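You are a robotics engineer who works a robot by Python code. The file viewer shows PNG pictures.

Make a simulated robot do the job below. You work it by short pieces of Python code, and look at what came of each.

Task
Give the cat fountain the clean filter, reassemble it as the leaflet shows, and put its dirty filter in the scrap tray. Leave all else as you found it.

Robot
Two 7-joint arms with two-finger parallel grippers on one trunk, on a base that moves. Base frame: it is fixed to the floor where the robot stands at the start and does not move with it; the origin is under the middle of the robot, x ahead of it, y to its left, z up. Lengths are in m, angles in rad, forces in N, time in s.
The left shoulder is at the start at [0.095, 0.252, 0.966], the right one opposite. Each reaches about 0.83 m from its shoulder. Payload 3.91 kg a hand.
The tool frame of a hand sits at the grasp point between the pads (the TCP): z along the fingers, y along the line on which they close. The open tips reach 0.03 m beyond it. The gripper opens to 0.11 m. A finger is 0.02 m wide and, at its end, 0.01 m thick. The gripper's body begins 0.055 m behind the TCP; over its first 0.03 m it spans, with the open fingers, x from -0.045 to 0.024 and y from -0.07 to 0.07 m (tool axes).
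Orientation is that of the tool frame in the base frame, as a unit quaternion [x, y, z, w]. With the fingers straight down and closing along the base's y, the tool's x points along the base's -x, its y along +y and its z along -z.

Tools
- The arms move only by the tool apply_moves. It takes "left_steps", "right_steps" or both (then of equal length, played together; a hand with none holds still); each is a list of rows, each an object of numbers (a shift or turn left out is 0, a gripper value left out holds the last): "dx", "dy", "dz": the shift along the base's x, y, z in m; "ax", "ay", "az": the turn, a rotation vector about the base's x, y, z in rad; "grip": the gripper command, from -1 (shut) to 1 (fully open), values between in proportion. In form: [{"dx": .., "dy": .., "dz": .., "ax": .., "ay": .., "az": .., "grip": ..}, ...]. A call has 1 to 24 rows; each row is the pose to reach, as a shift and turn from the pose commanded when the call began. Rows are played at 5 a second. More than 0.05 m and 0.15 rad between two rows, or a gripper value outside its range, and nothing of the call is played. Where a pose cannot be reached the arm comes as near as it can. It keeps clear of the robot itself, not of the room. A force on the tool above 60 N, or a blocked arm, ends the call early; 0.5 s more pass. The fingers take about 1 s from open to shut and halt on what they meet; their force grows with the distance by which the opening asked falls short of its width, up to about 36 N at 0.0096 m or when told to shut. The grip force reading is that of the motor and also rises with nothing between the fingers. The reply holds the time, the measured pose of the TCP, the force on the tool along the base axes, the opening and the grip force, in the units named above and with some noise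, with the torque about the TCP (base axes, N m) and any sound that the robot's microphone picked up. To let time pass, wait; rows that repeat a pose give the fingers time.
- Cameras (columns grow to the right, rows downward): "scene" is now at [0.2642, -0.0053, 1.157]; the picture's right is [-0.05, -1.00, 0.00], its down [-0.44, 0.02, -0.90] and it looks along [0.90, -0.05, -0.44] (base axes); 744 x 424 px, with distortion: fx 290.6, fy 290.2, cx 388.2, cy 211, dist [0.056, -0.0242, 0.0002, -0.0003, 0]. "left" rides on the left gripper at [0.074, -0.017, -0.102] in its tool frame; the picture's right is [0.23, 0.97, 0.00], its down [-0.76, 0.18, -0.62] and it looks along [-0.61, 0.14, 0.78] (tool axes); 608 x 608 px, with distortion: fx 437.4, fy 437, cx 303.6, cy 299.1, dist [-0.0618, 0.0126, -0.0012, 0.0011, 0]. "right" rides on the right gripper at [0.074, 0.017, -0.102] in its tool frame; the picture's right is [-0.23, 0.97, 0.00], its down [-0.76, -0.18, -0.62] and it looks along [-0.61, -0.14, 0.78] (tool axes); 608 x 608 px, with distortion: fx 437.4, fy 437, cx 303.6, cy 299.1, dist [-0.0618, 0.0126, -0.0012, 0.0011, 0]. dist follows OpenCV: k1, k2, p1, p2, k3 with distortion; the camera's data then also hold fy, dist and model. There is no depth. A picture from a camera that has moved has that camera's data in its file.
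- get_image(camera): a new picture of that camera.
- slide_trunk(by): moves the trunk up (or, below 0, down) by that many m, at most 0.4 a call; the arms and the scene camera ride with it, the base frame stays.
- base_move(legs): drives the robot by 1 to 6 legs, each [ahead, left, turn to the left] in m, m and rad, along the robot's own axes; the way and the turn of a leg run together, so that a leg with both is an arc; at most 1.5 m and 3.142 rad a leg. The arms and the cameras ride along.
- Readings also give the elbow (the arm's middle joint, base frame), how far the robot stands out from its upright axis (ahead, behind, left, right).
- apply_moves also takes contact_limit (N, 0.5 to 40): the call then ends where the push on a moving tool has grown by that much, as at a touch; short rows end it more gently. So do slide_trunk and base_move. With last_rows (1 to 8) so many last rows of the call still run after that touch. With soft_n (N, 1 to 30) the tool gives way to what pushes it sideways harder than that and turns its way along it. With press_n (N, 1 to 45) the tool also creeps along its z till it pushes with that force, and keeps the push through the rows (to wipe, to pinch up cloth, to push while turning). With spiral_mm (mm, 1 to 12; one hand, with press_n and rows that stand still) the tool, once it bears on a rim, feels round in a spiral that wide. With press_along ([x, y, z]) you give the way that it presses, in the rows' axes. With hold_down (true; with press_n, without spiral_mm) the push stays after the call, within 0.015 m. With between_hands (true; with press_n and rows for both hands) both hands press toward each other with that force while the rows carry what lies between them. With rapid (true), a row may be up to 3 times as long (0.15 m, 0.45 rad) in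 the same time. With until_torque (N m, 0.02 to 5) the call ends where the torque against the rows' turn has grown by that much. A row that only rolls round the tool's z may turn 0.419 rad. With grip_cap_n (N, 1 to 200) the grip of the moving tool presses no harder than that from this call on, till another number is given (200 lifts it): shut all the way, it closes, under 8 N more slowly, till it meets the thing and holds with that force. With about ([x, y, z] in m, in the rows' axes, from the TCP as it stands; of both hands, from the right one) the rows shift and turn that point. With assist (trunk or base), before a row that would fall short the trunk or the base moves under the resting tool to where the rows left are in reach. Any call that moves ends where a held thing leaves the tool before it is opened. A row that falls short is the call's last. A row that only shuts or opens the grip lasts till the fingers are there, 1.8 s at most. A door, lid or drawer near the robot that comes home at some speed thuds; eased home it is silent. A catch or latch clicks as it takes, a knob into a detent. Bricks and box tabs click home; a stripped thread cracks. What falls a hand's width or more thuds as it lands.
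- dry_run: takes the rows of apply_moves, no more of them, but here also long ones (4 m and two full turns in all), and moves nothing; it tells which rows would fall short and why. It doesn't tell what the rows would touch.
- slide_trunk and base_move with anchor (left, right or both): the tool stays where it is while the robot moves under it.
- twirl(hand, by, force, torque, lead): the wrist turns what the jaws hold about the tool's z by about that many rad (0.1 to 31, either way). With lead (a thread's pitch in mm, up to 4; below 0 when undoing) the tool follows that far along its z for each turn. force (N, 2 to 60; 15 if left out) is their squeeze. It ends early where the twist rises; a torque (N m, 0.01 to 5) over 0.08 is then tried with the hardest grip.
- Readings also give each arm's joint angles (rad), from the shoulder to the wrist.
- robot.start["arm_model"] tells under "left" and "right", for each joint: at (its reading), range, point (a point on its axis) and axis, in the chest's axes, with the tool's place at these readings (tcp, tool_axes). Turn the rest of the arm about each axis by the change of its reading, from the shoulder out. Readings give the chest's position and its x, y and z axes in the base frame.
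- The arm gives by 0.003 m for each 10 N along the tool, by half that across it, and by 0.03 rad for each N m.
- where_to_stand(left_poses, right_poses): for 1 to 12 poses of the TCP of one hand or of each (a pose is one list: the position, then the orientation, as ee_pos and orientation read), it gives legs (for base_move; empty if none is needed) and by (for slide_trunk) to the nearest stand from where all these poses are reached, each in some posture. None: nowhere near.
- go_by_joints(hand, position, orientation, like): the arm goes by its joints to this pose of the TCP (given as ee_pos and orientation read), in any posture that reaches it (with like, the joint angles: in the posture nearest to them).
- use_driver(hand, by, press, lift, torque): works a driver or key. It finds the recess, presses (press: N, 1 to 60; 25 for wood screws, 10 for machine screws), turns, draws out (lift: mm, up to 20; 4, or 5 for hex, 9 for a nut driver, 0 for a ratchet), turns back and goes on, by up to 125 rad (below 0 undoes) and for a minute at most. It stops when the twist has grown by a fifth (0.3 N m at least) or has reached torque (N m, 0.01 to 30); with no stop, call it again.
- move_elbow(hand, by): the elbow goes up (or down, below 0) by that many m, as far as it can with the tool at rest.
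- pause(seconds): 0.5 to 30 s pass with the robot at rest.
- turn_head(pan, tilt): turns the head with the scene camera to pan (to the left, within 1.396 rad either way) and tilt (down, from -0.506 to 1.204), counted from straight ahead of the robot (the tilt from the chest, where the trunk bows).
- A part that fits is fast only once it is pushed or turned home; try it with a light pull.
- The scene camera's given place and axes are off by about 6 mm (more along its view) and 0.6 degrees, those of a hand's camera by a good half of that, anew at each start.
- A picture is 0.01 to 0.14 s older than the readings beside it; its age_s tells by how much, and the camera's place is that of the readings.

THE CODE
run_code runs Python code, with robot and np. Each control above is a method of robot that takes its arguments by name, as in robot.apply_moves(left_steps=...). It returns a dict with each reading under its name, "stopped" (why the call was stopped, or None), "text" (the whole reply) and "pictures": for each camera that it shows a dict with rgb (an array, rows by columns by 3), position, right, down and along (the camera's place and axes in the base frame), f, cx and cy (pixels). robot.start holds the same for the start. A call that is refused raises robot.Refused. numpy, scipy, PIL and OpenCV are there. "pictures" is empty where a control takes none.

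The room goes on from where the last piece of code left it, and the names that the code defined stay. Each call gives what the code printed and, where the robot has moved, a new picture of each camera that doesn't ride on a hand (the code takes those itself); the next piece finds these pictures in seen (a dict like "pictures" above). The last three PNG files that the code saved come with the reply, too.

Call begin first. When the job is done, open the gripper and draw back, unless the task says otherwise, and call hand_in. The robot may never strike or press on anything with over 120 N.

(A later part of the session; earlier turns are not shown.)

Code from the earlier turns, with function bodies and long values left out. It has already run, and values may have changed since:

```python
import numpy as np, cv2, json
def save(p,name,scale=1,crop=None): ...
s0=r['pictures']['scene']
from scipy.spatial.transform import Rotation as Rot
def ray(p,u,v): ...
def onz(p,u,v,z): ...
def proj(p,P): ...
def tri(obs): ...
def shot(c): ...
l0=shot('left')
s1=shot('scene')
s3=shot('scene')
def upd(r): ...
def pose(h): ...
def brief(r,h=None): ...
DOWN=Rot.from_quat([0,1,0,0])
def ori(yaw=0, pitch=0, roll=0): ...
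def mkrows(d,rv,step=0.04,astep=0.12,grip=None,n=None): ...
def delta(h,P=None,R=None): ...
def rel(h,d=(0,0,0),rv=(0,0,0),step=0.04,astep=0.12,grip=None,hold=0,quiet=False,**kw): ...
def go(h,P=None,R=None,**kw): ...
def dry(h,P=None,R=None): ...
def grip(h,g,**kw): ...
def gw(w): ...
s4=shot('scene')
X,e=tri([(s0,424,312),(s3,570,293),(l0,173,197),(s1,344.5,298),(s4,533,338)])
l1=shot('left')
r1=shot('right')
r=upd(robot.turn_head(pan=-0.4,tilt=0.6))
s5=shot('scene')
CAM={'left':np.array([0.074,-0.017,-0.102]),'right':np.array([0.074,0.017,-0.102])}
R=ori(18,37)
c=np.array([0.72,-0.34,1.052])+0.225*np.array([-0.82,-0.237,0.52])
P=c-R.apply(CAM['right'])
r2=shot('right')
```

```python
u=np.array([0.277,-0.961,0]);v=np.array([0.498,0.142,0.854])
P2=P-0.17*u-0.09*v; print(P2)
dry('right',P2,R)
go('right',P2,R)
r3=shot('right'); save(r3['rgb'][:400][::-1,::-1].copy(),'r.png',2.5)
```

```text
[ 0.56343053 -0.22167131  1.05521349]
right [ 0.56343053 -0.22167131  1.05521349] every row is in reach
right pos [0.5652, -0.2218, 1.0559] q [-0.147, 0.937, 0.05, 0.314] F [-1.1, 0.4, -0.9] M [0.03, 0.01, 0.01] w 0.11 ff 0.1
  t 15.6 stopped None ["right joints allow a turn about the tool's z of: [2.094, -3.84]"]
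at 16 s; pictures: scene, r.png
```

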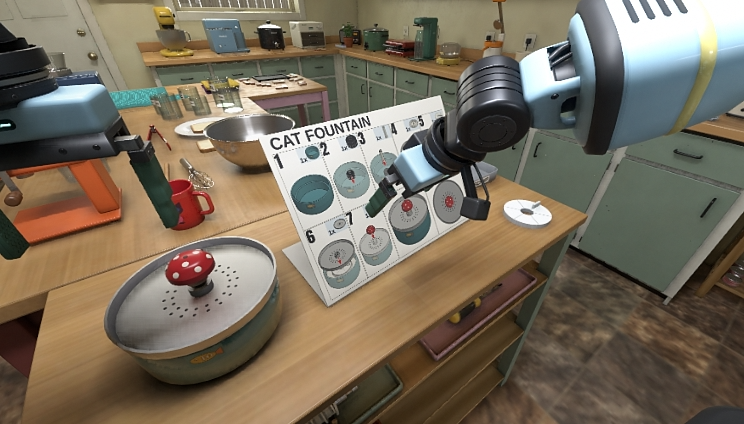

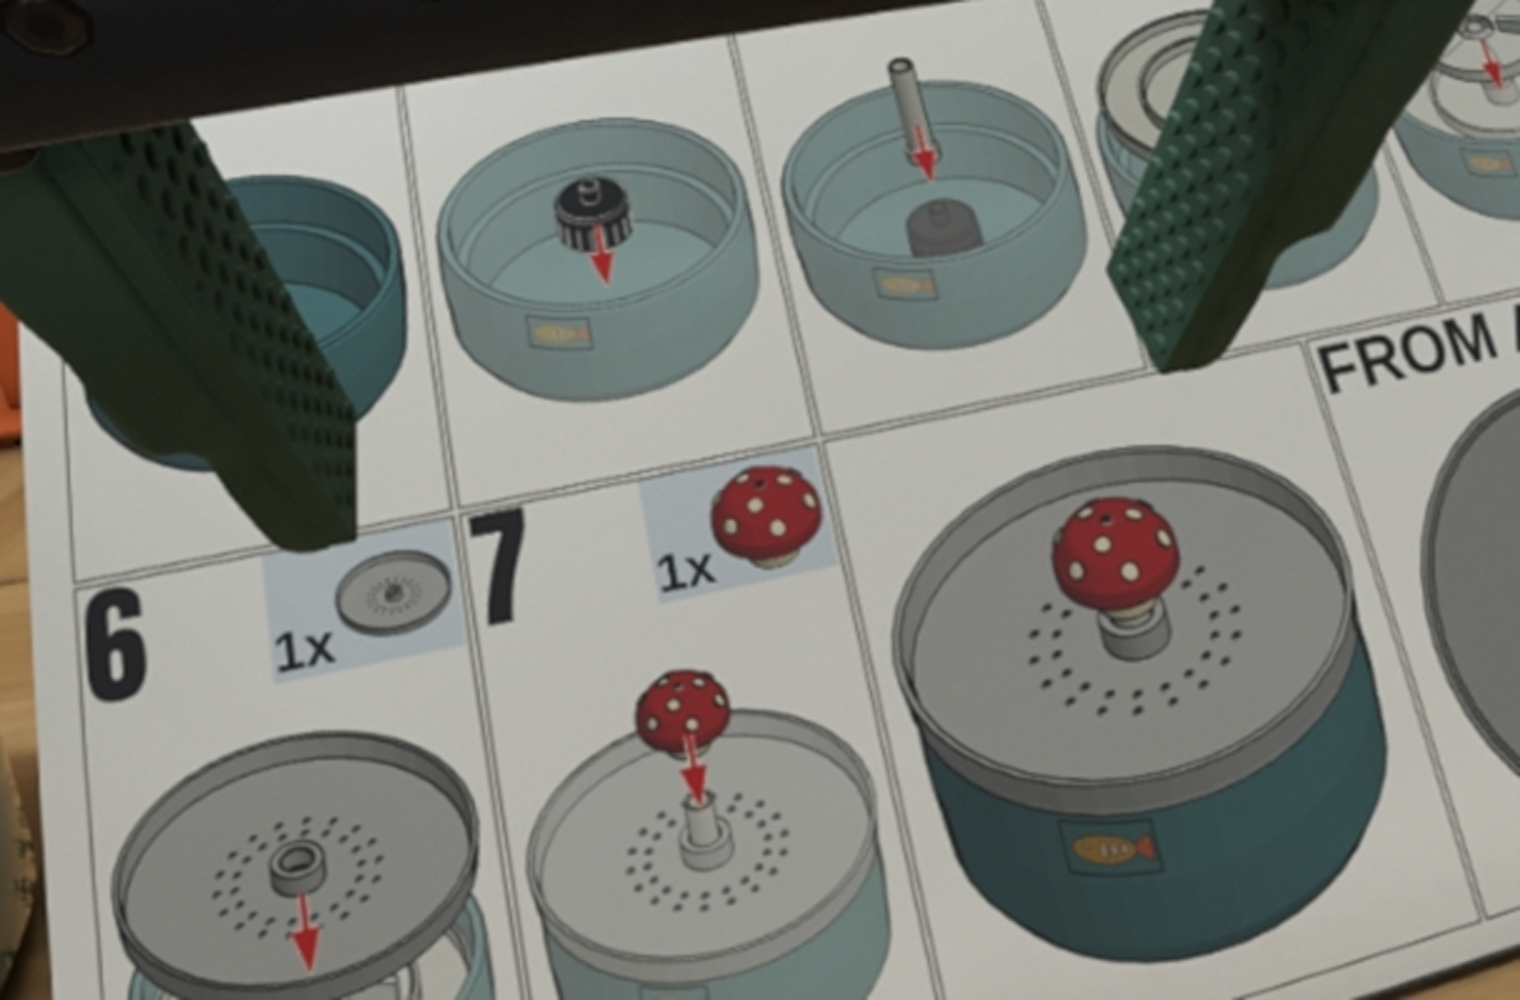

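```python
go('right',[0.52,-0.35,1.15],ori(18,25))
go('right',[0.62,-0.56,1.15],ori(18,20))
r4=shot('right'); save(r4,'r.png',1.5)
q=lambda R:[float(x) for x in R.as_quat()]
print(robot.where_to_stand(left_poses=[[0.563,0.09,0.97]+q(DOWN),[0.563,0.09,1.12]+q(DOWN)],right_poses=[[0.61,-0.57,0.91]+q(DOWN),[0.87,-0.55,0.93]+q(DOWN),[0.87,-0.55,1.0]+q(DOWN),[0.563,0.09,0.96]+q(ori(45)),[0.563,0.09,1.08]+q(ori(45))]))
```

```text
right pos [0.5179, -0.3496, 1.1498] q [-0.155, 0.964, 0.037, 0.214] F [-0.8, -0.6, -0.3] M [0.01, 0.03, 0.02] w 0.11 ff 0.1
  t 17.1 stopped None ["right joints allow a turn about the tool's z of: [2.967, -3.316]"]
right pos [0.6202, -0.5592, 1.1495] q [-0.153, 0.973, 0.024, 0.171] F [0.6, -1.2, 0.1] M [0.0, 0.0, -0.03] w 0.11 ff 0.1
  t 18.9 stopped None ["right joints allow a turn about the tool's z of: [3.665, -2.443]"]
{'stopped': None, 'text': 'legs: [[0.15, -0.225, 0.0], [0.0, 0.0, 0.524]]\nby: 0.1', 'legs': [[0.15, -0.225, 0.0], [0.0, 0.0, 0.524]], 'by': 0.1, 'pictures': {}}
at 19 s; pictures: scene, r.png
```

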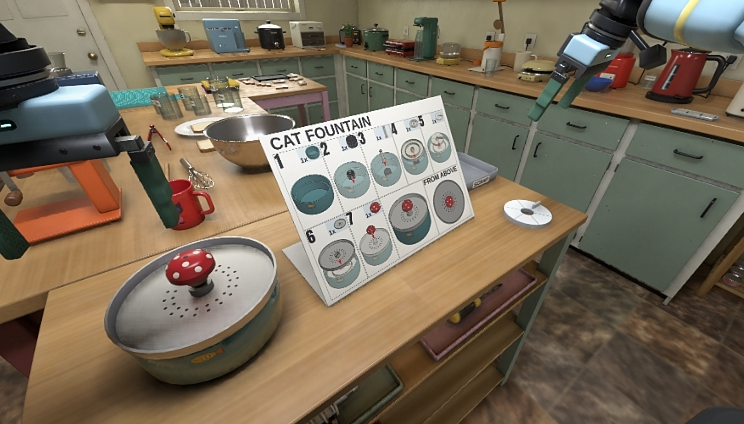

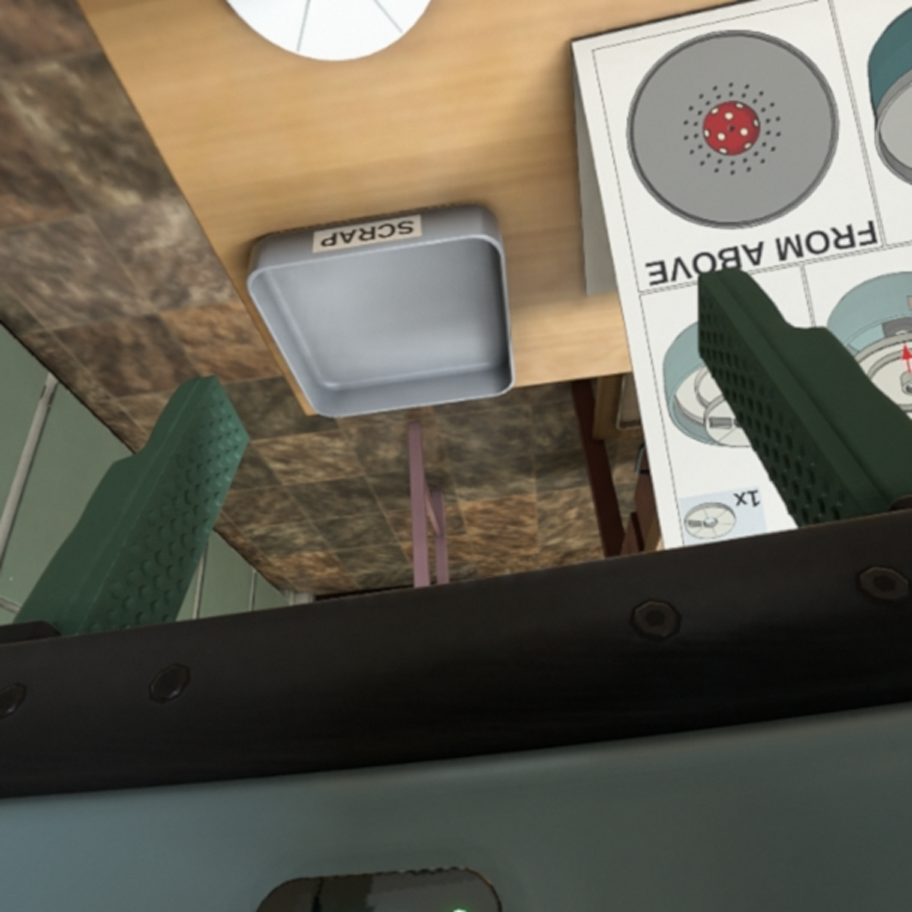

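```python
k=1.5
def pp(x,k=1.5): return (x+0.5)/k-0.5
def T(obs):
    X,e=tri([(p,pp(u,k),pp(v,k)) for p,u,v,k in obs]); return np.round(X,4),e
print('leaf br',T([(r1,630,322,1.5),(r4,571,41,1.5),(s5,947,433,2)]))
print('label',T([(r1,441,543,1.5),(r4,312,251,1.5)]),T([(r1,537,511,1.5),(r4,423,235,1.5)]))
print('label low',T([(r1,441,523,1.5),(r4,314,231,1.5)]),T([(r1,533,490,1.5),(r4,420,215,1.5)]))
print('filter hole',T([(r1,397,306,1.5),(s5,1054,423,2)]))
print('filter spoke',T([(r1,396,390,1.5),(r4,298,50,1.5)]),T([(r1,477,355,1.5),(r4,403,32,1.5)]))
for zz in (0.915,0.925):
  print([np.round(onz(r4,pp(a),pp(b),zz),3) for a,b in [(250,270),(500,238),(513,390),(322,417)]])
r=upd(robot.turn_head(pan=-0.2,tilt=1.2))
s6=shot('scene');save(s6,'a.png',2)
```

```text
leaf br (array([ 0.6797, -0.4715,  0.8647]), [0.0017, 0.0012, 0.0028])
label (array([ 0.8072, -0.6152,  0.8867]), [0.0005, 0.0005]) (array([ 0.7892, -0.5452,  0.8899]), [0.0001, 0.0001])
label low (array([ 0.8055, -0.6148,  0.8691]), [0.0003, 0.0003]) (array([ 0.794 , -0.546 ,  0.8641]), [0.0001, 0.0001])
filter hole (array([ 0.6341, -0.596 ,  0.877 ]), [0.0017, 0.0017])
filter spoke (array([ 0.6892, -0.6142,  0.8695]), [0.0001, 0.0001]) (array([ 0.6774, -0.5612,  0.8687]), [0.0005, 0.0005])
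[array([ 0.797, -0.65 ,  0.915]), array([ 0.769, -0.502,  0.915]), array([ 0.916, -0.469,  0.915]), array([ 0.952, -0.619,  0.915])]
[array([ 0.788, -0.648,  0.925]), array([ 0.761, -0.505,  0.925]), array([ 0.903, -0.473,  0.925]), array([ 0.938, -0.617,  0.925])]
at 20 s; pictures: scene, a.png
```

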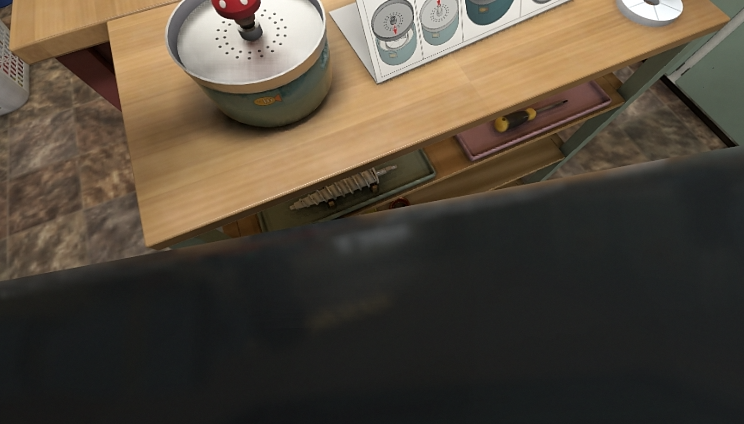

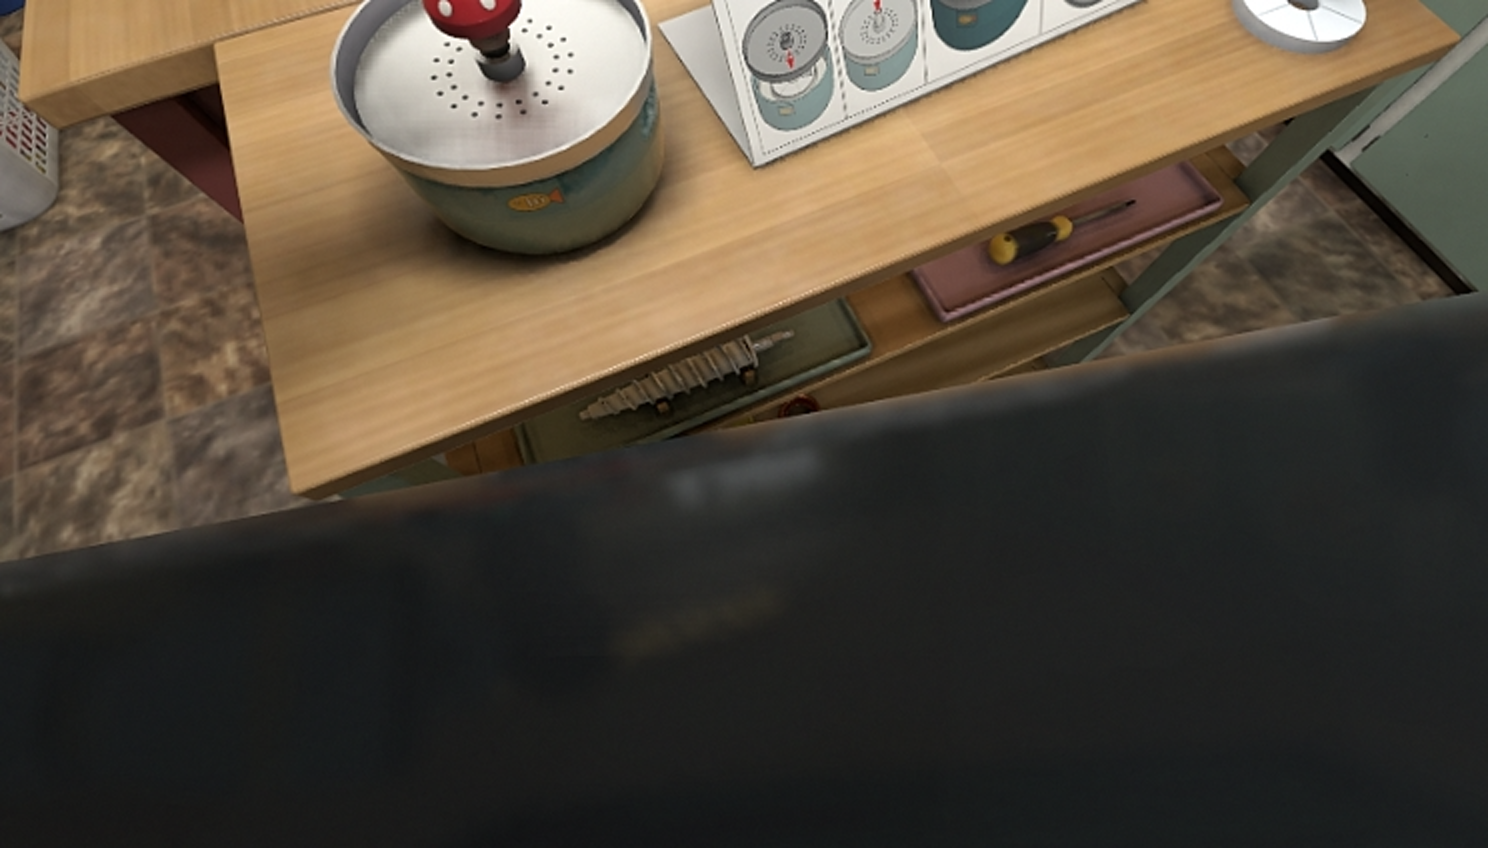

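```python
print(T([(s6,293,492,2),(s3,394,686,2)]),T([(s6,1460,40,2),(s5,1172,433,2),(r1,121,259,1.5)]),T([(s6,214,45,2),(s5,98,581,2),(s3,672,314,2),(l1,686,526,1.5)]))
go('right',[0.45,-0.45,1.17],DOWN)
r=upd(robot.turn_head(pan=0,tilt=0.65));print(r['text'])
```

```text
(array([0.3301, 0.2578, 0.8929]), [0.0023, 0.0023]) (array([ 0.5769, -0.7382,  0.8624]), [0.0026, 0.0031, 0.0006]) (array([0.7643, 0.3707, 0.8811]), [0.0025, 0.0056, 0.007, 0.005])
right pos [0.451, -0.4513, 1.1712] q [-0.001, 1.0, 0.001, 0.003] F [0.2, 0.5, 0.5] M [-0.02, 0.01, 0.03] w 0.11 ff 0.0
  t 22.0 stopped None ["right joints allow a turn about the tool's z of: [2.967, -3.316]"]
time_s: 23.3
left_ee_pos: [0.5289, 0.1317, 1.1305]
left_orientation: [0.001, 1.0, 0.0, 0.001]
left_force: [1.2, 0.5, -0.3]
left_moment: [-0.01, 0.04, 0.0]
left_grip_width: 0.1099
left_finger_force: 0.1
left_joint angles: [2.484, 0.454, -1.531, 1.445, 1.913, -1.826, 1.04]
left_elbow: [0.3552, 0.3689, 1.2344]
right_ee_pos: [0.451, -0.4504, 1.1709]
right_orientation: [-0.001, 1.0, 0.002, 0.002]
right_force: [0.1, -0.9, 0.4]
right_moment: [-0.01, -0.03, 0.01]
right_grip_width: 0.11
right_finger_force: 0.1
right_joint angles: [0.162, 2.159, 0.614, 1.55, 2.129, -1.756, 0.312]
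right_elbow: [0.1576, -0.5202, 1.2878]
trunk travel left (down, up): [-0.375, 0.139]
robot x, y, heading: [0.0016, -0.0015, 0.002]
stands out: [0.579, 0.3, 0.439, 0.595]
chest position: [0.052, 0.0006, 1.1193]
chest axes: [[0.8742, 0.0, -0.4856], [0.0, 1.0, 0.0], [0.4856, 0.0, 0.8742]]
head pan, tilt: [0.0, 0.653]
at 23 s; pictures: scene
```

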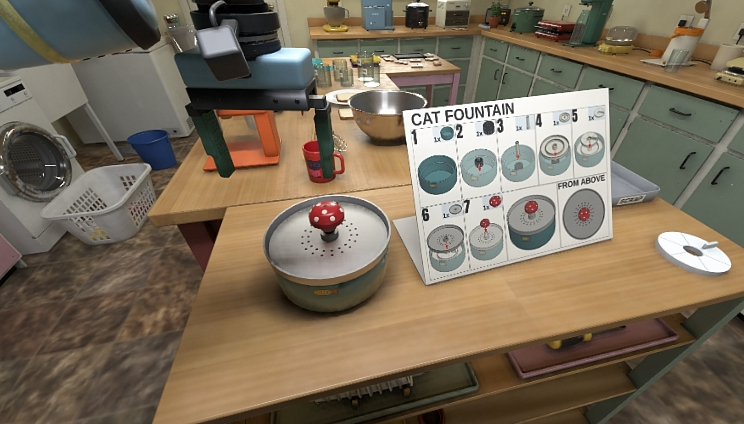

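```python
go('left',[0.47,0.17,1.18],DOWN)
r=upd(robot.base_move(legs=[[0.05,-0.2,0],[0,0,0.24]]));print(r['text'])
```

```text
left pos [0.4699, 0.1683, 1.1811] q [0.001, 1.0, 0.0, 0.001] F [0.5, 0.0, 0.2] M [-0.05, 0.0, -0.01] w 0.1099 ff 0.1
  t 24.5 stopped None ["left joints allow a turn about the tool's z of: [4.189, -1.92]"]
time_s: 27.8
left_ee_pos: [0.4664, 0.073, 1.1802]
left_orientation: [-0.118, 0.993, 0.0, 0.0]
left_force: [0.4, -0.4, 0.1]
left_moment: [0.02, -0.03, 0.03]
left_grip_width: 0.1099
left_finger_force: 0.1
left_joint angles: [2.585, 0.595, -1.473, 1.62, 2.032, -1.913, 1.124]
left_elbow: [0.2655, 0.2786, 1.2544]
right_ee_pos: [0.5952, -0.5306, 1.172]
right_orientation: [-0.12, 0.993, 0.002, 0.0]
right_force: [-0.2, -0.1, -0.7]
right_moment: [-0.02, -0.01, 0.0]
right_grip_width: 0.11
right_finger_force: 0.0
right_joint angles: [0.148, 2.147, 0.642, 1.552, 2.117, -1.768, 0.321]
right_elbow: [0.329, -0.6686, 1.2859]
trunk travel left (down, up): [-0.375, 0.14]
robot x, y, heading: [0.05, -0.1972, 0.24]
stands out: [0.519, 0.3, 0.483, 0.597]
chest position: [0.099, -0.1883, 1.1199]
chest axes: [[0.8497, 0.2074, -0.4847], [-0.237, 0.9715, 0.0002], [0.471, 0.1147, 0.8747]]
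head pan, tilt: [-0.002, 0.651]
at 28 s; pictures: scene
```

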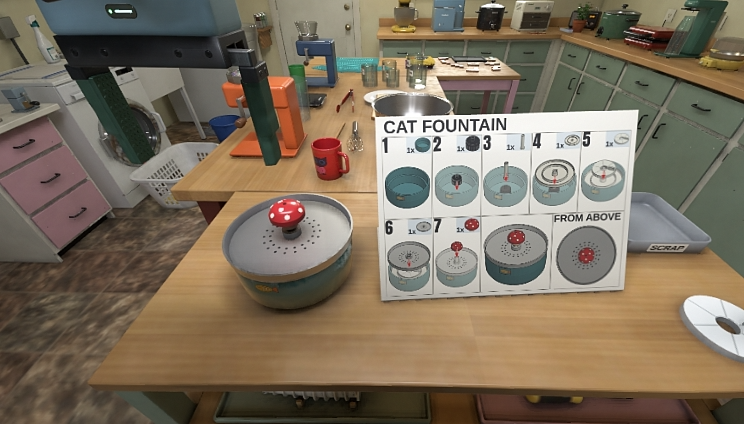

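```python
s7=shot('scene')
def dryj(h,P,R):
    print(h,P,robot.where_to_stand(**{h+'_poses':[list(map(float,P))+q(R)]})['text'].replace('\n',' '))
dry('right',[0.87,-0.56,0.92],ori(14))
dry('right',[0.87,-0.56,0.92],ori(14,20))
dry('right',[0.65,-0.62,0.9],ori(14))
dry('right',[0.563,0.09,0.96],ori(60))
for y in (0,60,120): dryj('right',[0.563,0.06,0.96],ori(y))
dry('left',[0.563,0.09,0.96],ori(14))
dry('left',[0.563,0.09,0.96],ori(-76))
dry('left',[0.563,0.09,0.96],ori(104))
dry('left',[0.42,0.2,0.9],ori(14))
dry('left',[0.72,0.28,0.9],ori(14))
dry('left',[0.5,-0.2,0.9],ori(14))
dry('left',[0.65,-0.62,0.9],ori(-30))
```

```text
right [0.87, -0.56, 0.92] right hand would fall short: row 8, 9, 10 (row 8: joint 2 at its end (1 is at the shoulder); short by 0.017 m and 0.0 rad; no clear posture reaches the last pose from here; it does with the base 0.2 m ahead and 0.0 to the left; with assist the robot looks for a place from which the rows are in reach)
right [0.87, -0.56, 0.92] right hand would fall short: row 10 (row 10: joint 2 at its end (1 is at the shoulder); short by 0.008 m and 0.0 rad; the last pose is in reach with the trunk moved by -0.05 m; with assist the robot looks for a place from which the rows are in reach)
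right [0.65, -0.62, 0.9] every row is in reach
right [0.563, 0.09, 0.96] right hand would fall short: row 9, 10, 11, 12, 13, 14, 15, 16, 17 (row 9: joint 2 at its end (1 is at the shoulder); short by 0.026 m and 0.035 rad; no clear posture reaches the last pose from here; it does with the base 0.0 m ahead and 0.1 to the left; it does with the tool turned by [0.506, 0.14, 0.0] rad about the base axes; with assist the robot looks for a place from which the rows are in reach)
right [0.563, 0.06, 0.96] legs: [[0.075, 0.075, 0.0]] by: 0.0
right [0.563, 0.06, 0.96] legs: [[0.075, 0.075, 0.0]] by: 0.0
right [0.563, 0.06, 0.96] legs: [[0.075, 0.075, 0.0]] by: 0.0
left [0.563, 0.09, 0.96] every row is in reach
left [0.563, 0.09, 0.96] every row is in reach
left [0.563, 0.09, 0.96] every row is in reach
left [0.42, 0.2, 0.9] every row is in reach
left [0.72, 0.28, 0.9] left hand would fall short: row 10, 11 (row 10: the arm is stretched; short by 0.04 m and 0.0 rad; no clear posture reaches the last pose from here; it does with the base 0.1 m ahead and 0.0 to the left and the trunk moved by -0.15; with assist the robot looks for a place from which the rows are in reach)
left [0.5, -0.2, 0.9] every row is in reach
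left [0.65, -0.62, 0.9] left hand would fall short: row 9, 10, 11, 12, 13, 14, 15, 16, 17, 18, 19, 20 (row 9: the arm would meet the robot's body; short by 0.029 m and 0.035 rad; no clear posture reaches the last pose from here; it does with the base 0.0 m ahead and -0.45 to the left; with assist the robot looks for a place from which the rows are in reach)
at 28 s; pictures: scene
```

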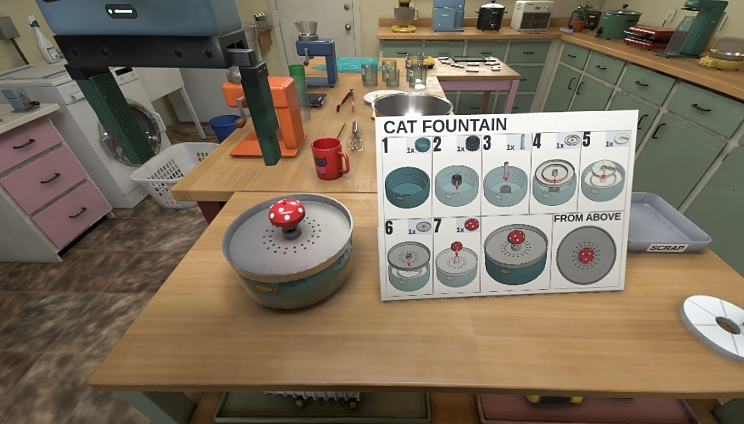

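```python
def hshot(h):
    r=upd(robot.pause(seconds=0.5))
    p=shot(h); p['tcp']=np.array(r[h+'_ee_pos']); p['R']=Rot.from_quat(r[h+'_orientation']); return p
LV=[]
for P,R in [([0.563,0.09,1.10],ori(14)),([0.563,0.09,1.10],ori(-40)),([0.563,0.09,1.10],ori(-90)),([0.563,0.09,1.09],ori(60)),([0.563,0.09,1.09],ori(110))]:
    go('left',P,R); LV.append(hshot('left'))
save(np.vstack([np.hstack([p['rgb'][:380] for p in LV[:3]]),np.hstack([p['rgb'][:380] for p in LV[3:]]+[np.zeros((380,608,3),np.uint8)])]),'l.png')
```

```text
left pos [0.5628, 0.0917, 1.1016] q [-0.123, 0.992, -0.001, -0.003] F [-0.7, 0.3, -0.4] M [-0.02, -0.01, -0.03] w 0.1099 ff 0.0
  t 29.1 stopped None ["left joints allow a turn about the tool's z of: [3.84, -2.443]"]
left pos [0.5628, 0.0907, 1.0987] q [0.343, 0.939, 0.0, 0.0] F [-1.0, -0.2, -0.3] M [-0.03, 0.0, -0.01] w 0.1099 ff 0.0
  t 31.5 stopped None ["left joints allow a turn about the tool's z of: [2.967, -3.142]"]
left pos [0.5629, 0.0893, 1.0993] q [0.708, 0.706, 0.002, -0.002] F [-0.7, 0.1, -0.4] M [-0.01, 0.04, 0.01] w 0.1099 ff 0.0
  t 34.0 stopped None ["left joints allow a turn about the tool's z of: [2.094, -4.014]"]
left pos [0.5648, 0.0898, 1.0915] q [-0.499, 0.867, 0.003, 0.0] F [-1.0, 0.7, 0.2] M [0.0, -0.05, 0.0] w 0.1099 ff 0.1
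  t 39.2 stopped None ["left joints allow a turn about the tool's z of: [4.712, -1.396]"]
left pos [0.5629, 0.0905, 1.0896] q [0.819, -0.574, 0.001, -0.002] F [0.4, -0.3, 0.0] M [0.05, -0.02, 0.02] w 0.1099 ff 0.1
  t 41.6 stopped None ["left joints allow a turn about the tool's z of: [5.585, -0.524]"]
at 42 s; pictures: scene, l.png
```

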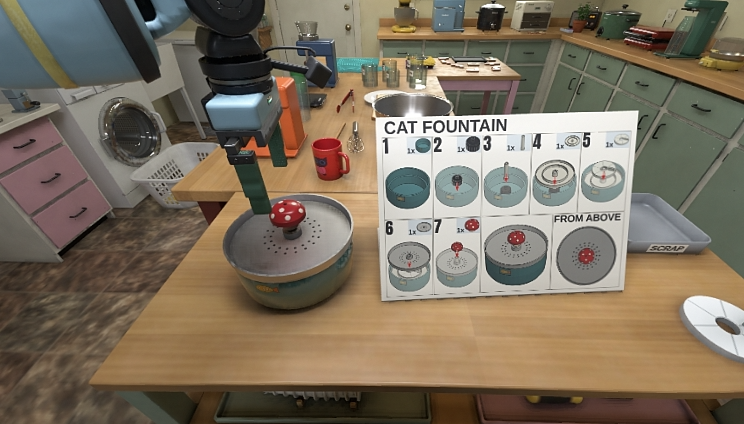

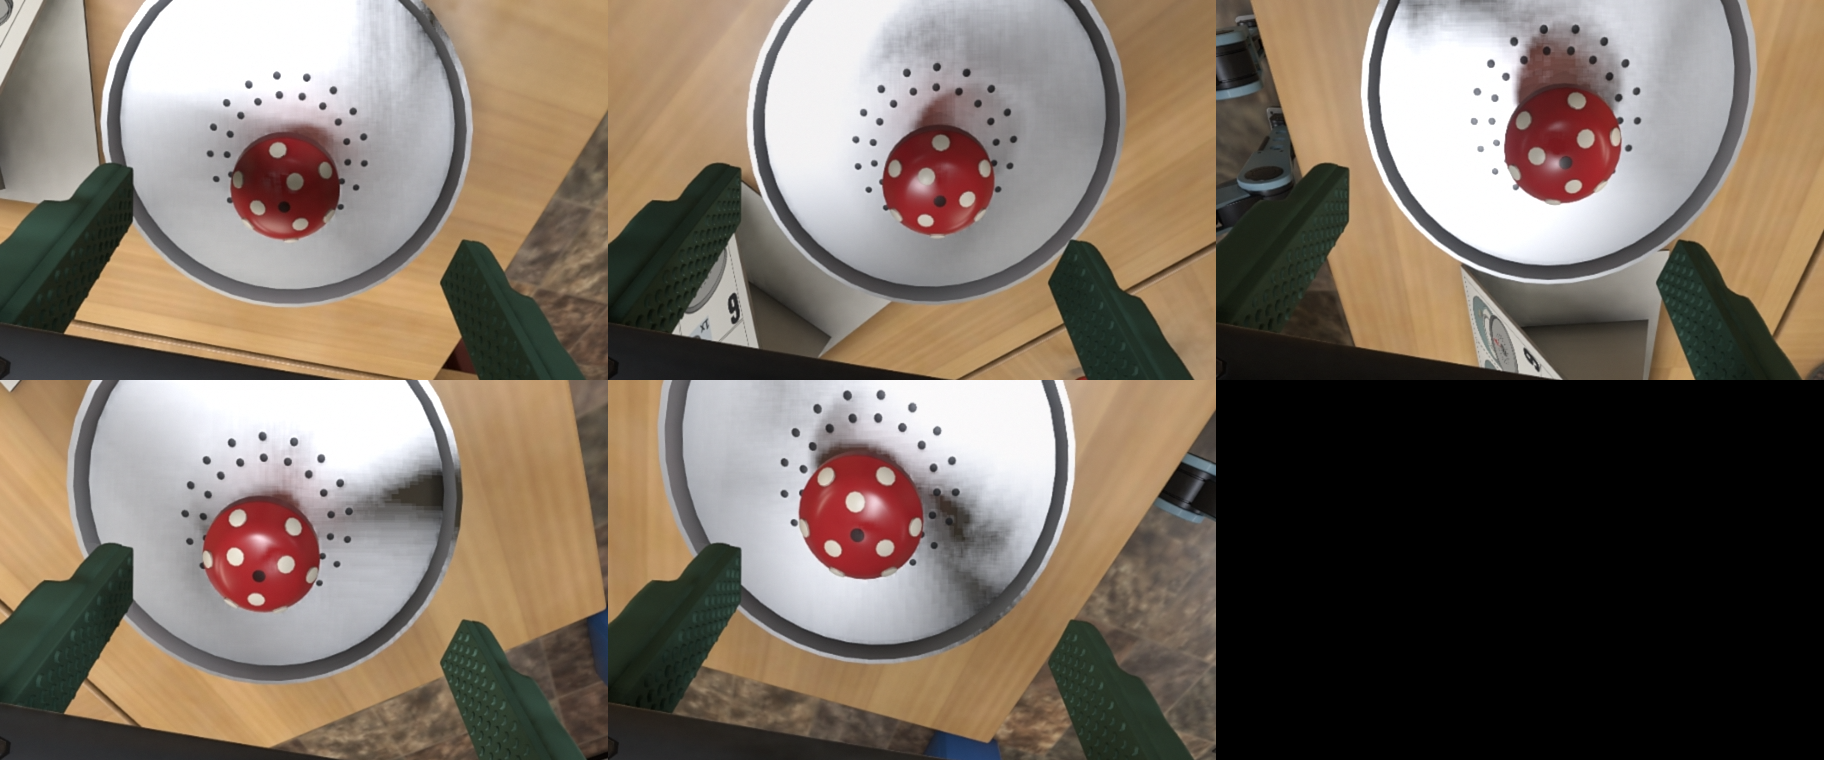

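```python
for P,R in [([0.56,0.14,1.14],ori(50)),([0.52,0.10,1.08],ori(14,15)),([0.49,0.08,1.04],ori(14,30)),([0.55,0.14,1.08],ori(-40,25)),([0.60,0.10,1.09],ori(14,-10)),([0.57,0.10,1.065],ori(14,0))]:
    go('left',P,R,quiet=True); LV.append(hshot('left')); print(LV[-1]['tcp'])
def mosaic(ps,name,h=380,n=3):
    ims=[p['rgb'][:h] for p in ps]
    while len(ims)%n: ims.append(np.zeros_like(ims[0]))
    save(np.vstack([np.hstack(ims[i:i+n]) for i in range(0,len(ims),n)]),name)
mosaic(LV[5:],'l.png')
```

```text
[0.5589 0.1387 1.1396]
[0.5179 0.1002 1.0814]
[0.4904 0.0802 1.04  ]
[0.5514 0.1409 1.0788]
[0.5997 0.0997 1.0888]
[0.5714 0.1011 1.0658]
at 55 s; pictures: scene, l.png
```

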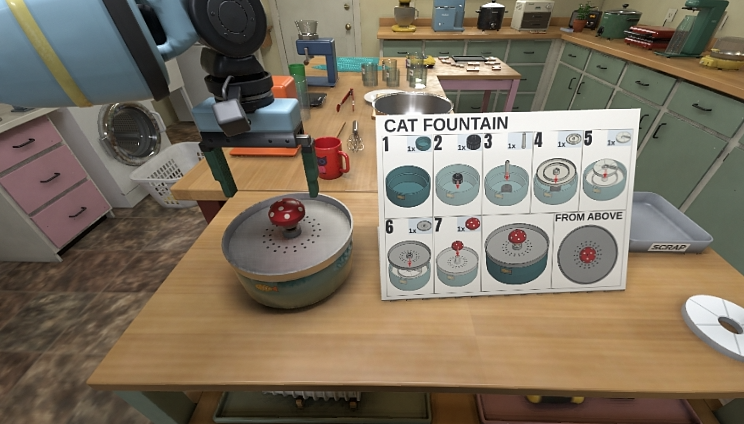

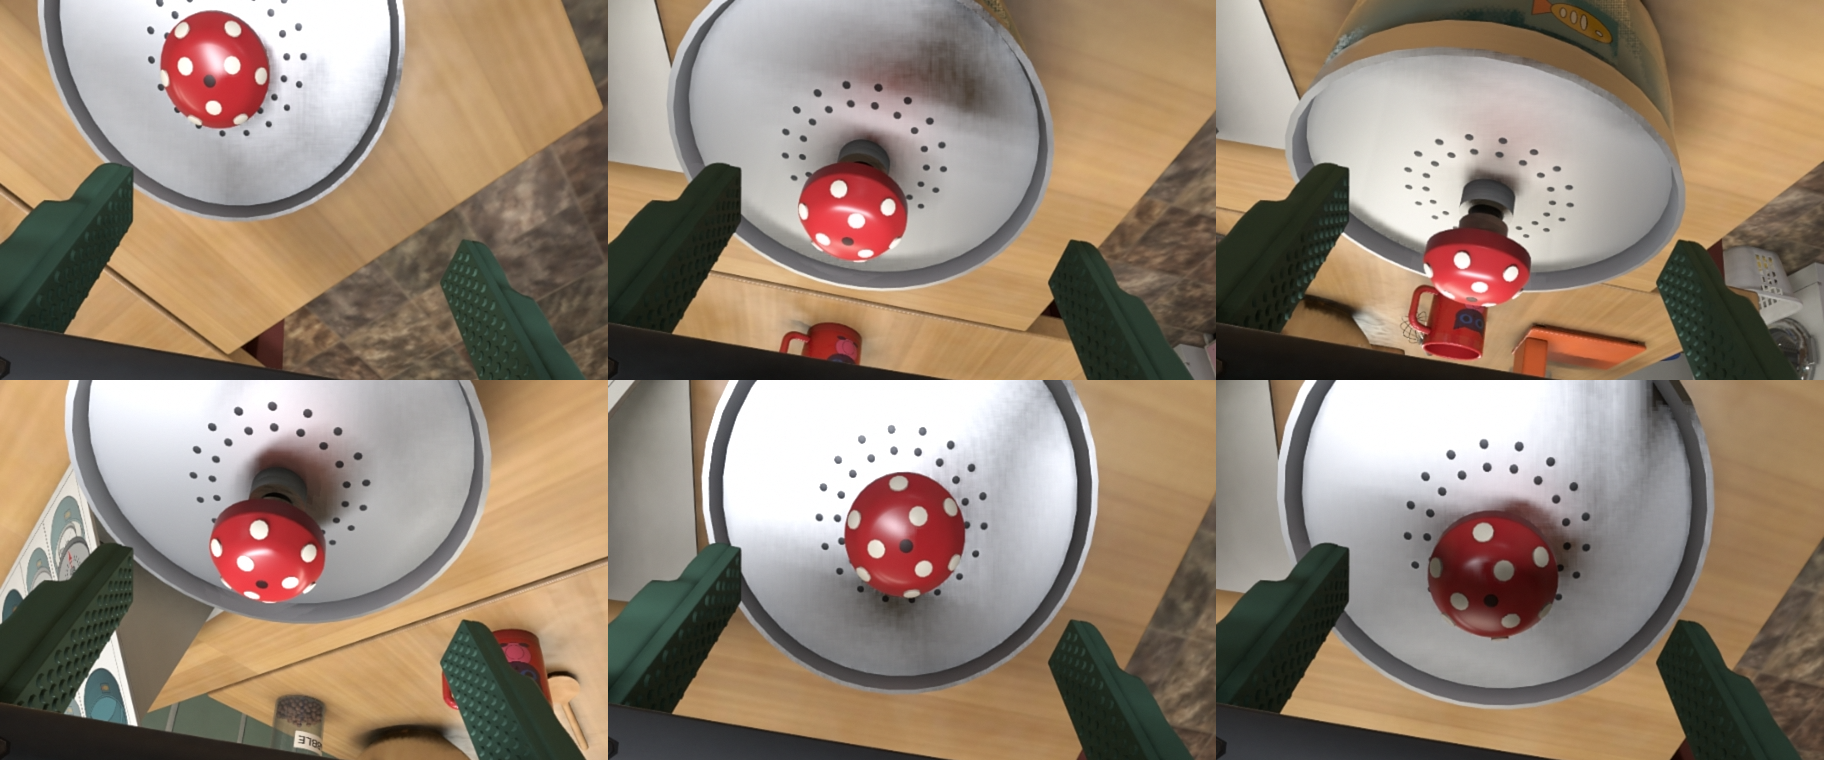

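```python
from scipy.optimize import least_squares
def dots(p):
    im=p['rgb'].astype(np.float32); g=im.mean(2)
    bg=cv2.medianBlur(g.astype(np.uint8),21).astype(np.float32)
    m=((g<bg*0.72)&(bg>90)).astype(np.uint8); m[380:]=0
    n,lab,st,ce=cv2.connectedComponentsWithStats(m)
    out=[]
    for i in range(1,n):
        x,y,w,h,a=st[i]
        if 14<a<110 and w<14 and h<14 and a>0.6*w*h and min(w,h)>=4:
            cx,cy=ce[i]; patch=im[max(0,y-3):y+h+3,max(0,x-3):x+w+3].reshape(-1,3).mean(0)
            if abs(patch[0]-patch[2])<25: out.append((cx,cy))
    return np.array(out)
tops=[(284,207),(940-608,201),(1566-1216,162),(259,576-380),(857-608,535-380),(209,81),(848-608,241),(1471-1216,300),(262,584-380),(906-608,546-380),(1491-1216,601-380)]
print(tri([(p,*t) for p,t in zip(LV,tops)]))
D=[dots(p) for p in LV]; print([len(d) for d in D])
def corr(p,c):
    # c: 6-vector in camera axes: rotation, shift
    A=np.stack([p['right'],p['down'],p['along']],1)
    B=A@Rot.from_rotvec(c[:3]).as_matrix()
    o=dict(p); o['right'],o['down'],o['along']=B[:,0],B[:,1],B[:,2]; o['position']=np.array(p['position'])+A@c[3:6]
    return o
for z in (0.95,0.96):
  for i in (0,7):
    W=np.array([onz(LV[i],*d,z) for d in D[i]])[:,:2]-[0.572,0.1]
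    print(z,i,np.round(np.hypot(*W.T),3),np.round(np.degrees(np.arctan2(W[:,1],W[:,0]))))
```

```text
(array([0.5848813 , 0.09498104, 1.00894175]), [0.0002, 0.0014, 0.0035, 0.0017, 0.0023, 0.0015, 0.0008, 0.0015, 0.0006, 0.0017, 0.0001])
[26, 23, 23, 24, 22, 17, 26, 29, 26, 27, 21]
0.95 0 [0.042 0.038 0.046 0.035 0.032 0.028 0.05  0.037 0.025 0.033 0.041 0.023
 0.054 0.044 0.034 0.024 0.056 0.047 0.026 0.036 0.058 0.031 0.192 0.04
 0.058 0.044] [-131. -153. -111. -178. -126. -149.  -92. -107. -175.  155.  -89.  155.
  -75.  -73.  128.  125.  -59.  -57.   97.  102.  -43.   74.  -56.   78.
  -28.   57.]
0.95 7 [0.044 0.048 0.04  0.035 0.037 0.051 0.038 0.031 0.041 0.028 0.053 0.035
 0.044 0.026 0.055 0.035 0.045 0.025 0.055 0.045 0.026 0.014 0.035 0.045
 0.028 0.031 0.035 0.041 0.044] [-133. -114. -154. -130. -177.  -96. -111. -150.  -94. -173.  -79.  159.
  -78.  161.  -63.  133.  -62.  133.  -47.  -47.  105.   37.  107.  -31.
   79.   57.   36.   61.   40.]
0.96 0 [0.043 0.04  0.047 0.036 0.034 0.03  0.05  0.038 0.027 0.034 0.041 0.025
 0.053 0.043 0.033 0.024 0.054 0.045 0.024 0.034 0.055 0.027 0.184 0.036
 0.054 0.039] [-132. -153. -113. -176. -129. -149.  -96. -110. -172.  160.  -93.  162.
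  -79.  -77.  134.  134.  -63.  -62.  105.  107.  -47.   80.  -57.   83.
  -31.   59.]
0.96 7 [0.054 0.055 0.052 0.045 0.049 0.055 0.046 0.043 0.046 0.04  0.053 0.045
 0.044 0.036 0.051 0.04  0.042 0.032 0.047 0.039 0.027 0.005 0.036 0.034
 0.023 0.02  0.019 0.029 0.028] [-140. -125. -156. -139. -172. -110. -125. -154. -111. -169.  -95.  171.
  -96.  175.  -79.  152.  -81.  157.  -62.  -66.  137.  128.  131.  -50.
  112.   83.   49.   80.   50.]
at 55 s; pictures: none, as the robot has not moved
```

```python
def holes(x):
    cx,cy,z,r1,r2,ph=x
    a=ph+np.arange(18)*2*np.pi/18
    return np.vstack([np.stack([cx+r*np.cos(a),cy+r*np.sin(a),np.full(18,z)],1) for r in (r1,r2)])
# stage 1: radial fit
def res1(x):
    out=[]
    for p,d,t in zip(LV,D,tops):
        pc=corr(p,x[8:14])
        W=np.array([onz(pc,*e,x[2]) for e in d])[:,:2]-x[:2]; rr=np.hypot(*W.T)
        out+=list(np.minimum(abs(rr-x[3]),abs(rr-x[4]))*2000)
        out+=list(proj(pc,x[5:8])[0]-t)
    out+=list(x[8:11]/0.006)+list(x[11:14]/0.004)
    return np.array(out)
x0=np.r_[0.585,0.095,0.95,0.032,0.042,0.585,0.095,1.009,np.zeros(6)]
f1=least_squares(res1,x0,loss='cauchy',x_scale=0.001); print(np.round(f1.x,4),np.median(abs(f1.fun)))
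pc=corr(LV[7],f1.x[8:14]);W=np.array([onz(pc,*e,f1.x[2]) for e in D[7]])[:,:2]-f1.x[:2]
print(np.sort(np.round(np.degrees(np.arctan2(W[:,1],W[:,0])),1)))
```

```text
[ 0.5847  0.0967  0.9488  0.0362  0.0463  0.5849  0.0966  1.0132 -0.0024
  0.0139 -0.0028 -0.0011  0.0026 -0.0015] 0.44668518830825316
[-166.1 -166.  -146.1 -145.9 -126.1 -126.  -106.5 -106.3  -86.3  -86.3
  -66.3  -66.3  -46.4  -46.3  -26.3   54.1   54.5   74.2   74.4   76.6
   94.1  114.1  114.2  134.1  134.3  154.   154.3  174.2  174.3]
at 55 s; pictures: none, as the robot has not moved
```

```python
def res2(x):
    out=[];H=holes(np.r_[x[:5],x[14]])
    for p,d,t in zip(LV,D,tops):
        pc=corr(p,x[8:14]); uv=proj(pc,H)
        j=np.argmin(np.linalg.norm(d[:,None]-uv[None],axis=2),1)
        out+=list((uv[j]-d).ravel()); out+=list(2*(proj(pc,x[5:8])[0]-t))
    out+=list(x[8:11]/0.006)+list(x[11:14]/0.004)
    return np.array(out)
f2=least_squares(res2,np.r_[f1.x,np.radians(14)],loss='cauchy',x_scale=0.001); print(np.round(f2.x,4),np.median(abs(f2.fun)))
CL=f2.x[8:14].copy(); C=f2.x[:2].copy()
def circ(c,z,r,n=72):
    a=np.linspace(0,2*np.pi,n+1); return np.stack([c[0]+r*np.cos(a),c[1]+r*np.sin(a),np.full(n+1,z)],1)
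def overlay(p,curves,name,crop,scale,flip=True):
    im=cv2.resize(p['rgb'][crop[1]:crop[3],crop[0]:crop[2]],None,fx=scale,fy=scale,interpolation=cv2.INTER_CUBIC).copy()
    for cu in curves:
        uv=(proj(p,cu)-crop[:2]+0.5)*scale-0.5
        for a in uv: cv2.circle(im,(int(round(a[0])),int(round(a[1]))),1,(0,255,0),-1)
    if flip: im=im[::-1,::-1].copy()
    if name: save(im,name)
    return im
pc=corr(LV[7],CL)
overlay(pc,[circ(C,0.949,0.014),circ(C,0.959,0.014),circ(C,0.990,0.025),circ(C,0.963,0.098)],'l.png',(40,10,500,330),3.5)
overlay(pc,[],'l2.png',(190,150,340,320),6)
def zr(p,u,v,c=None):
    # closest approach of the pixel's ray to the vertical axis: radius, height
    c=C if c is None else c
    o,d=ray(p,u,v); t=((c-o[:2])@d[:2])/(d[:2]@d[:2]); X=o+t*d
    return round(float(np.linalg.norm(X[:2]-c)),4),round(float(X[2]),4)
```

```text
[ 0.5847  0.0967  0.9493  0.0363  0.0464  0.585   0.0966  1.0136 -0.0043
  0.0146 -0.0037 -0.0012  0.0026 -0.0022  0.2443] 0.434536655441093
at 55 s; pictures: l.png, l2.png
```

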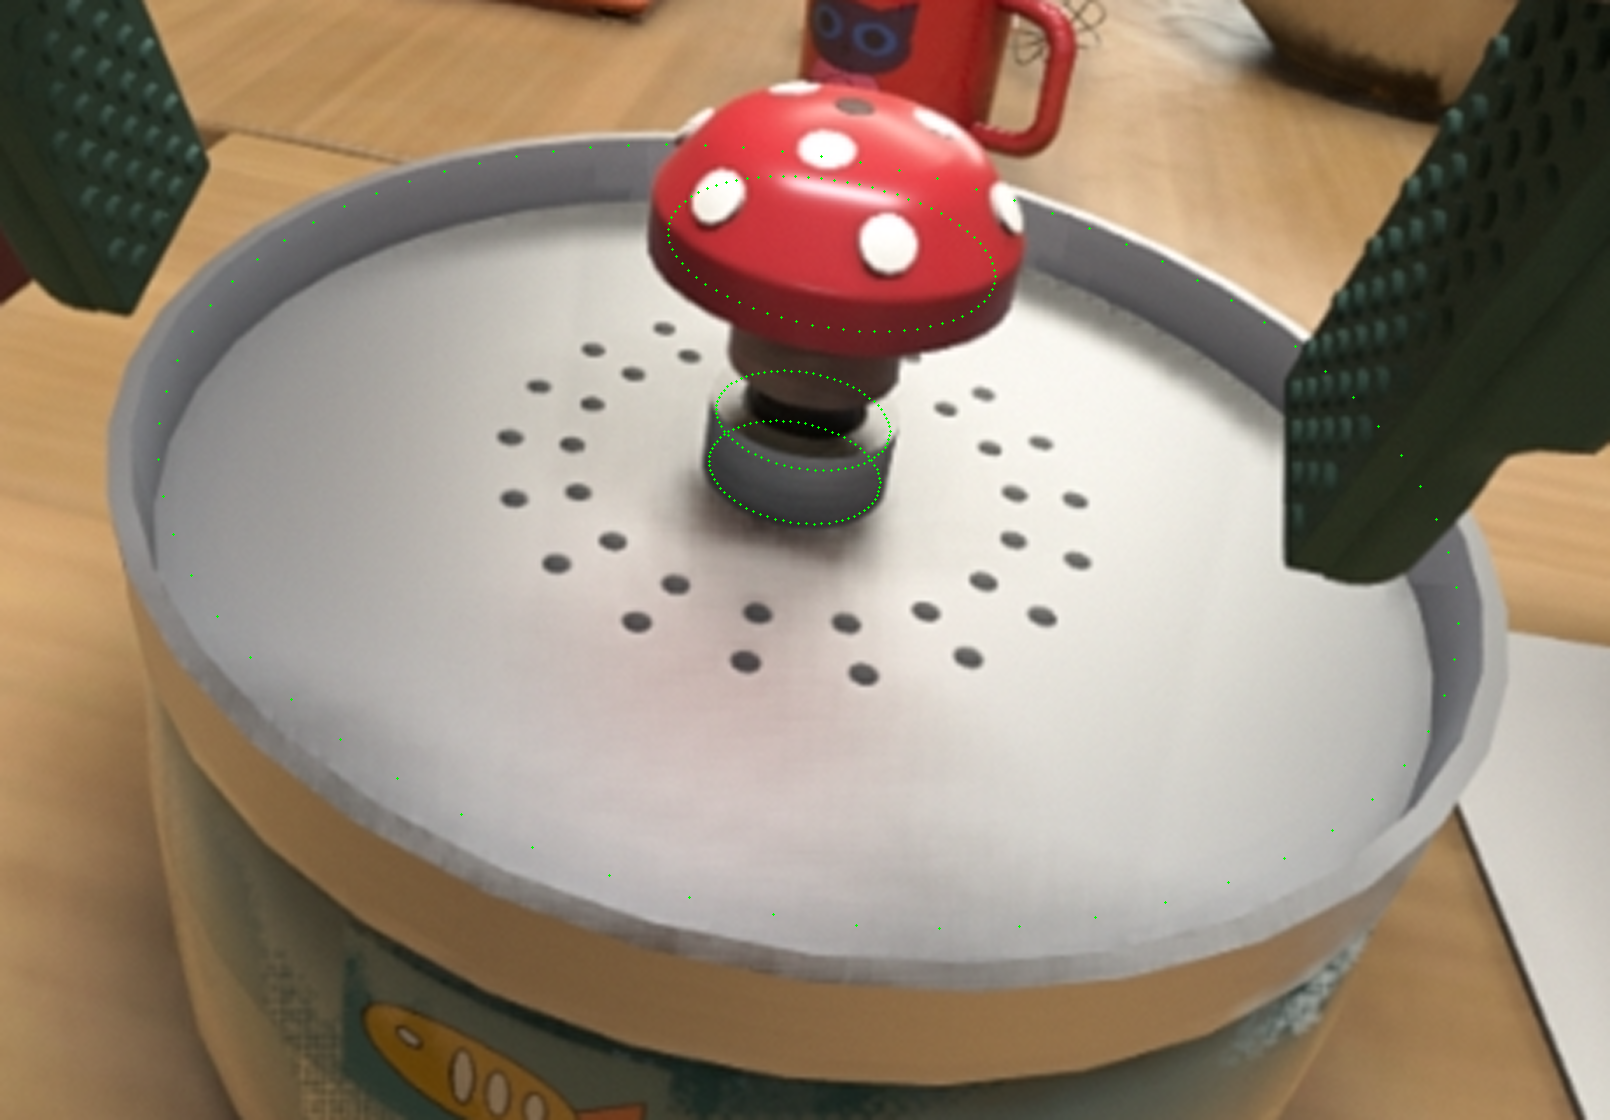

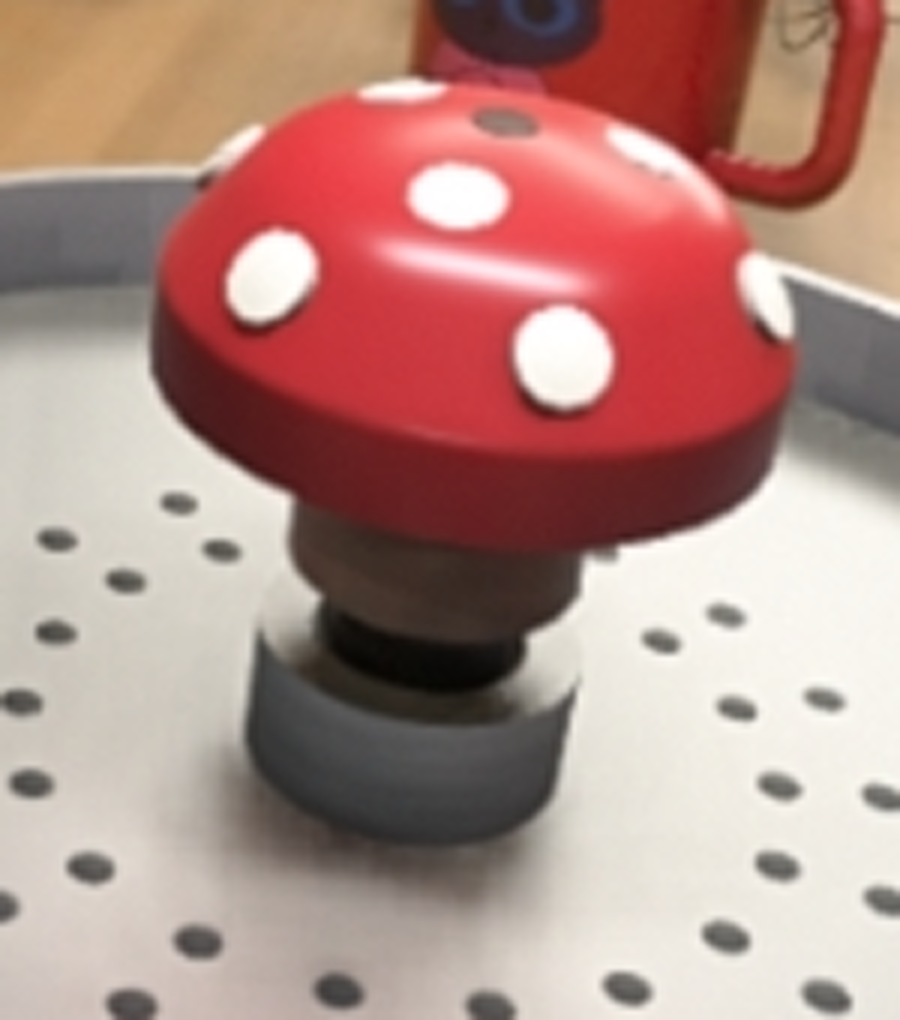

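```python
LC=[corr(p,CL) for p in LV]
print('FL corner',tri([(LC[3],605,609-380),(LC[5],602,107),(LC[4],991-608,741-380)]))
print('BL corner',tri([(LC[5],232,353),(LC[6],1026-608,330),(LC[7],1612-1216,292)]))
go('left',[0.43,0.19,1.07],ori(-30),quiet=True)
grip('left',-0.9)
go('left',[0.425,0.19,0.94],ori(-30))
LV.append(hshot('left')); save(LV[-1],'l.png')
```

```text
FL corner (array([0.33714959, 0.27270328, 0.86720882]), [0.0018, 0.0012, 0.0028])
BL corner (array([0.7477347 , 0.33716972, 0.89698327]), [0.0154, 0.0147, 0.0275])
left pos [0.4286, 0.1901, 1.0698] q [0.258, 0.966, 0.003, 0.001] F [1.1, 0.2, 0.5] M [0.0, -0.01, 0.0] w 0.0059 ff 0.0
  t 58.0 stopped None ["left joints allow a turn about the tool's z of: [3.142, -2.967]"]
left pos [0.426, 0.1892, 0.9401] q [0.259, 0.966, -0.001, -0.001] F [0.4, -0.1, 0.2] M [-0.01, 0.02, -0.01] w 0.0059 ff 0.0
  t 59.3 stopped None ["left joints allow a turn about the tool's z of: [3.142, -2.793]"]
at 60 s; pictures: scene, l.png
```

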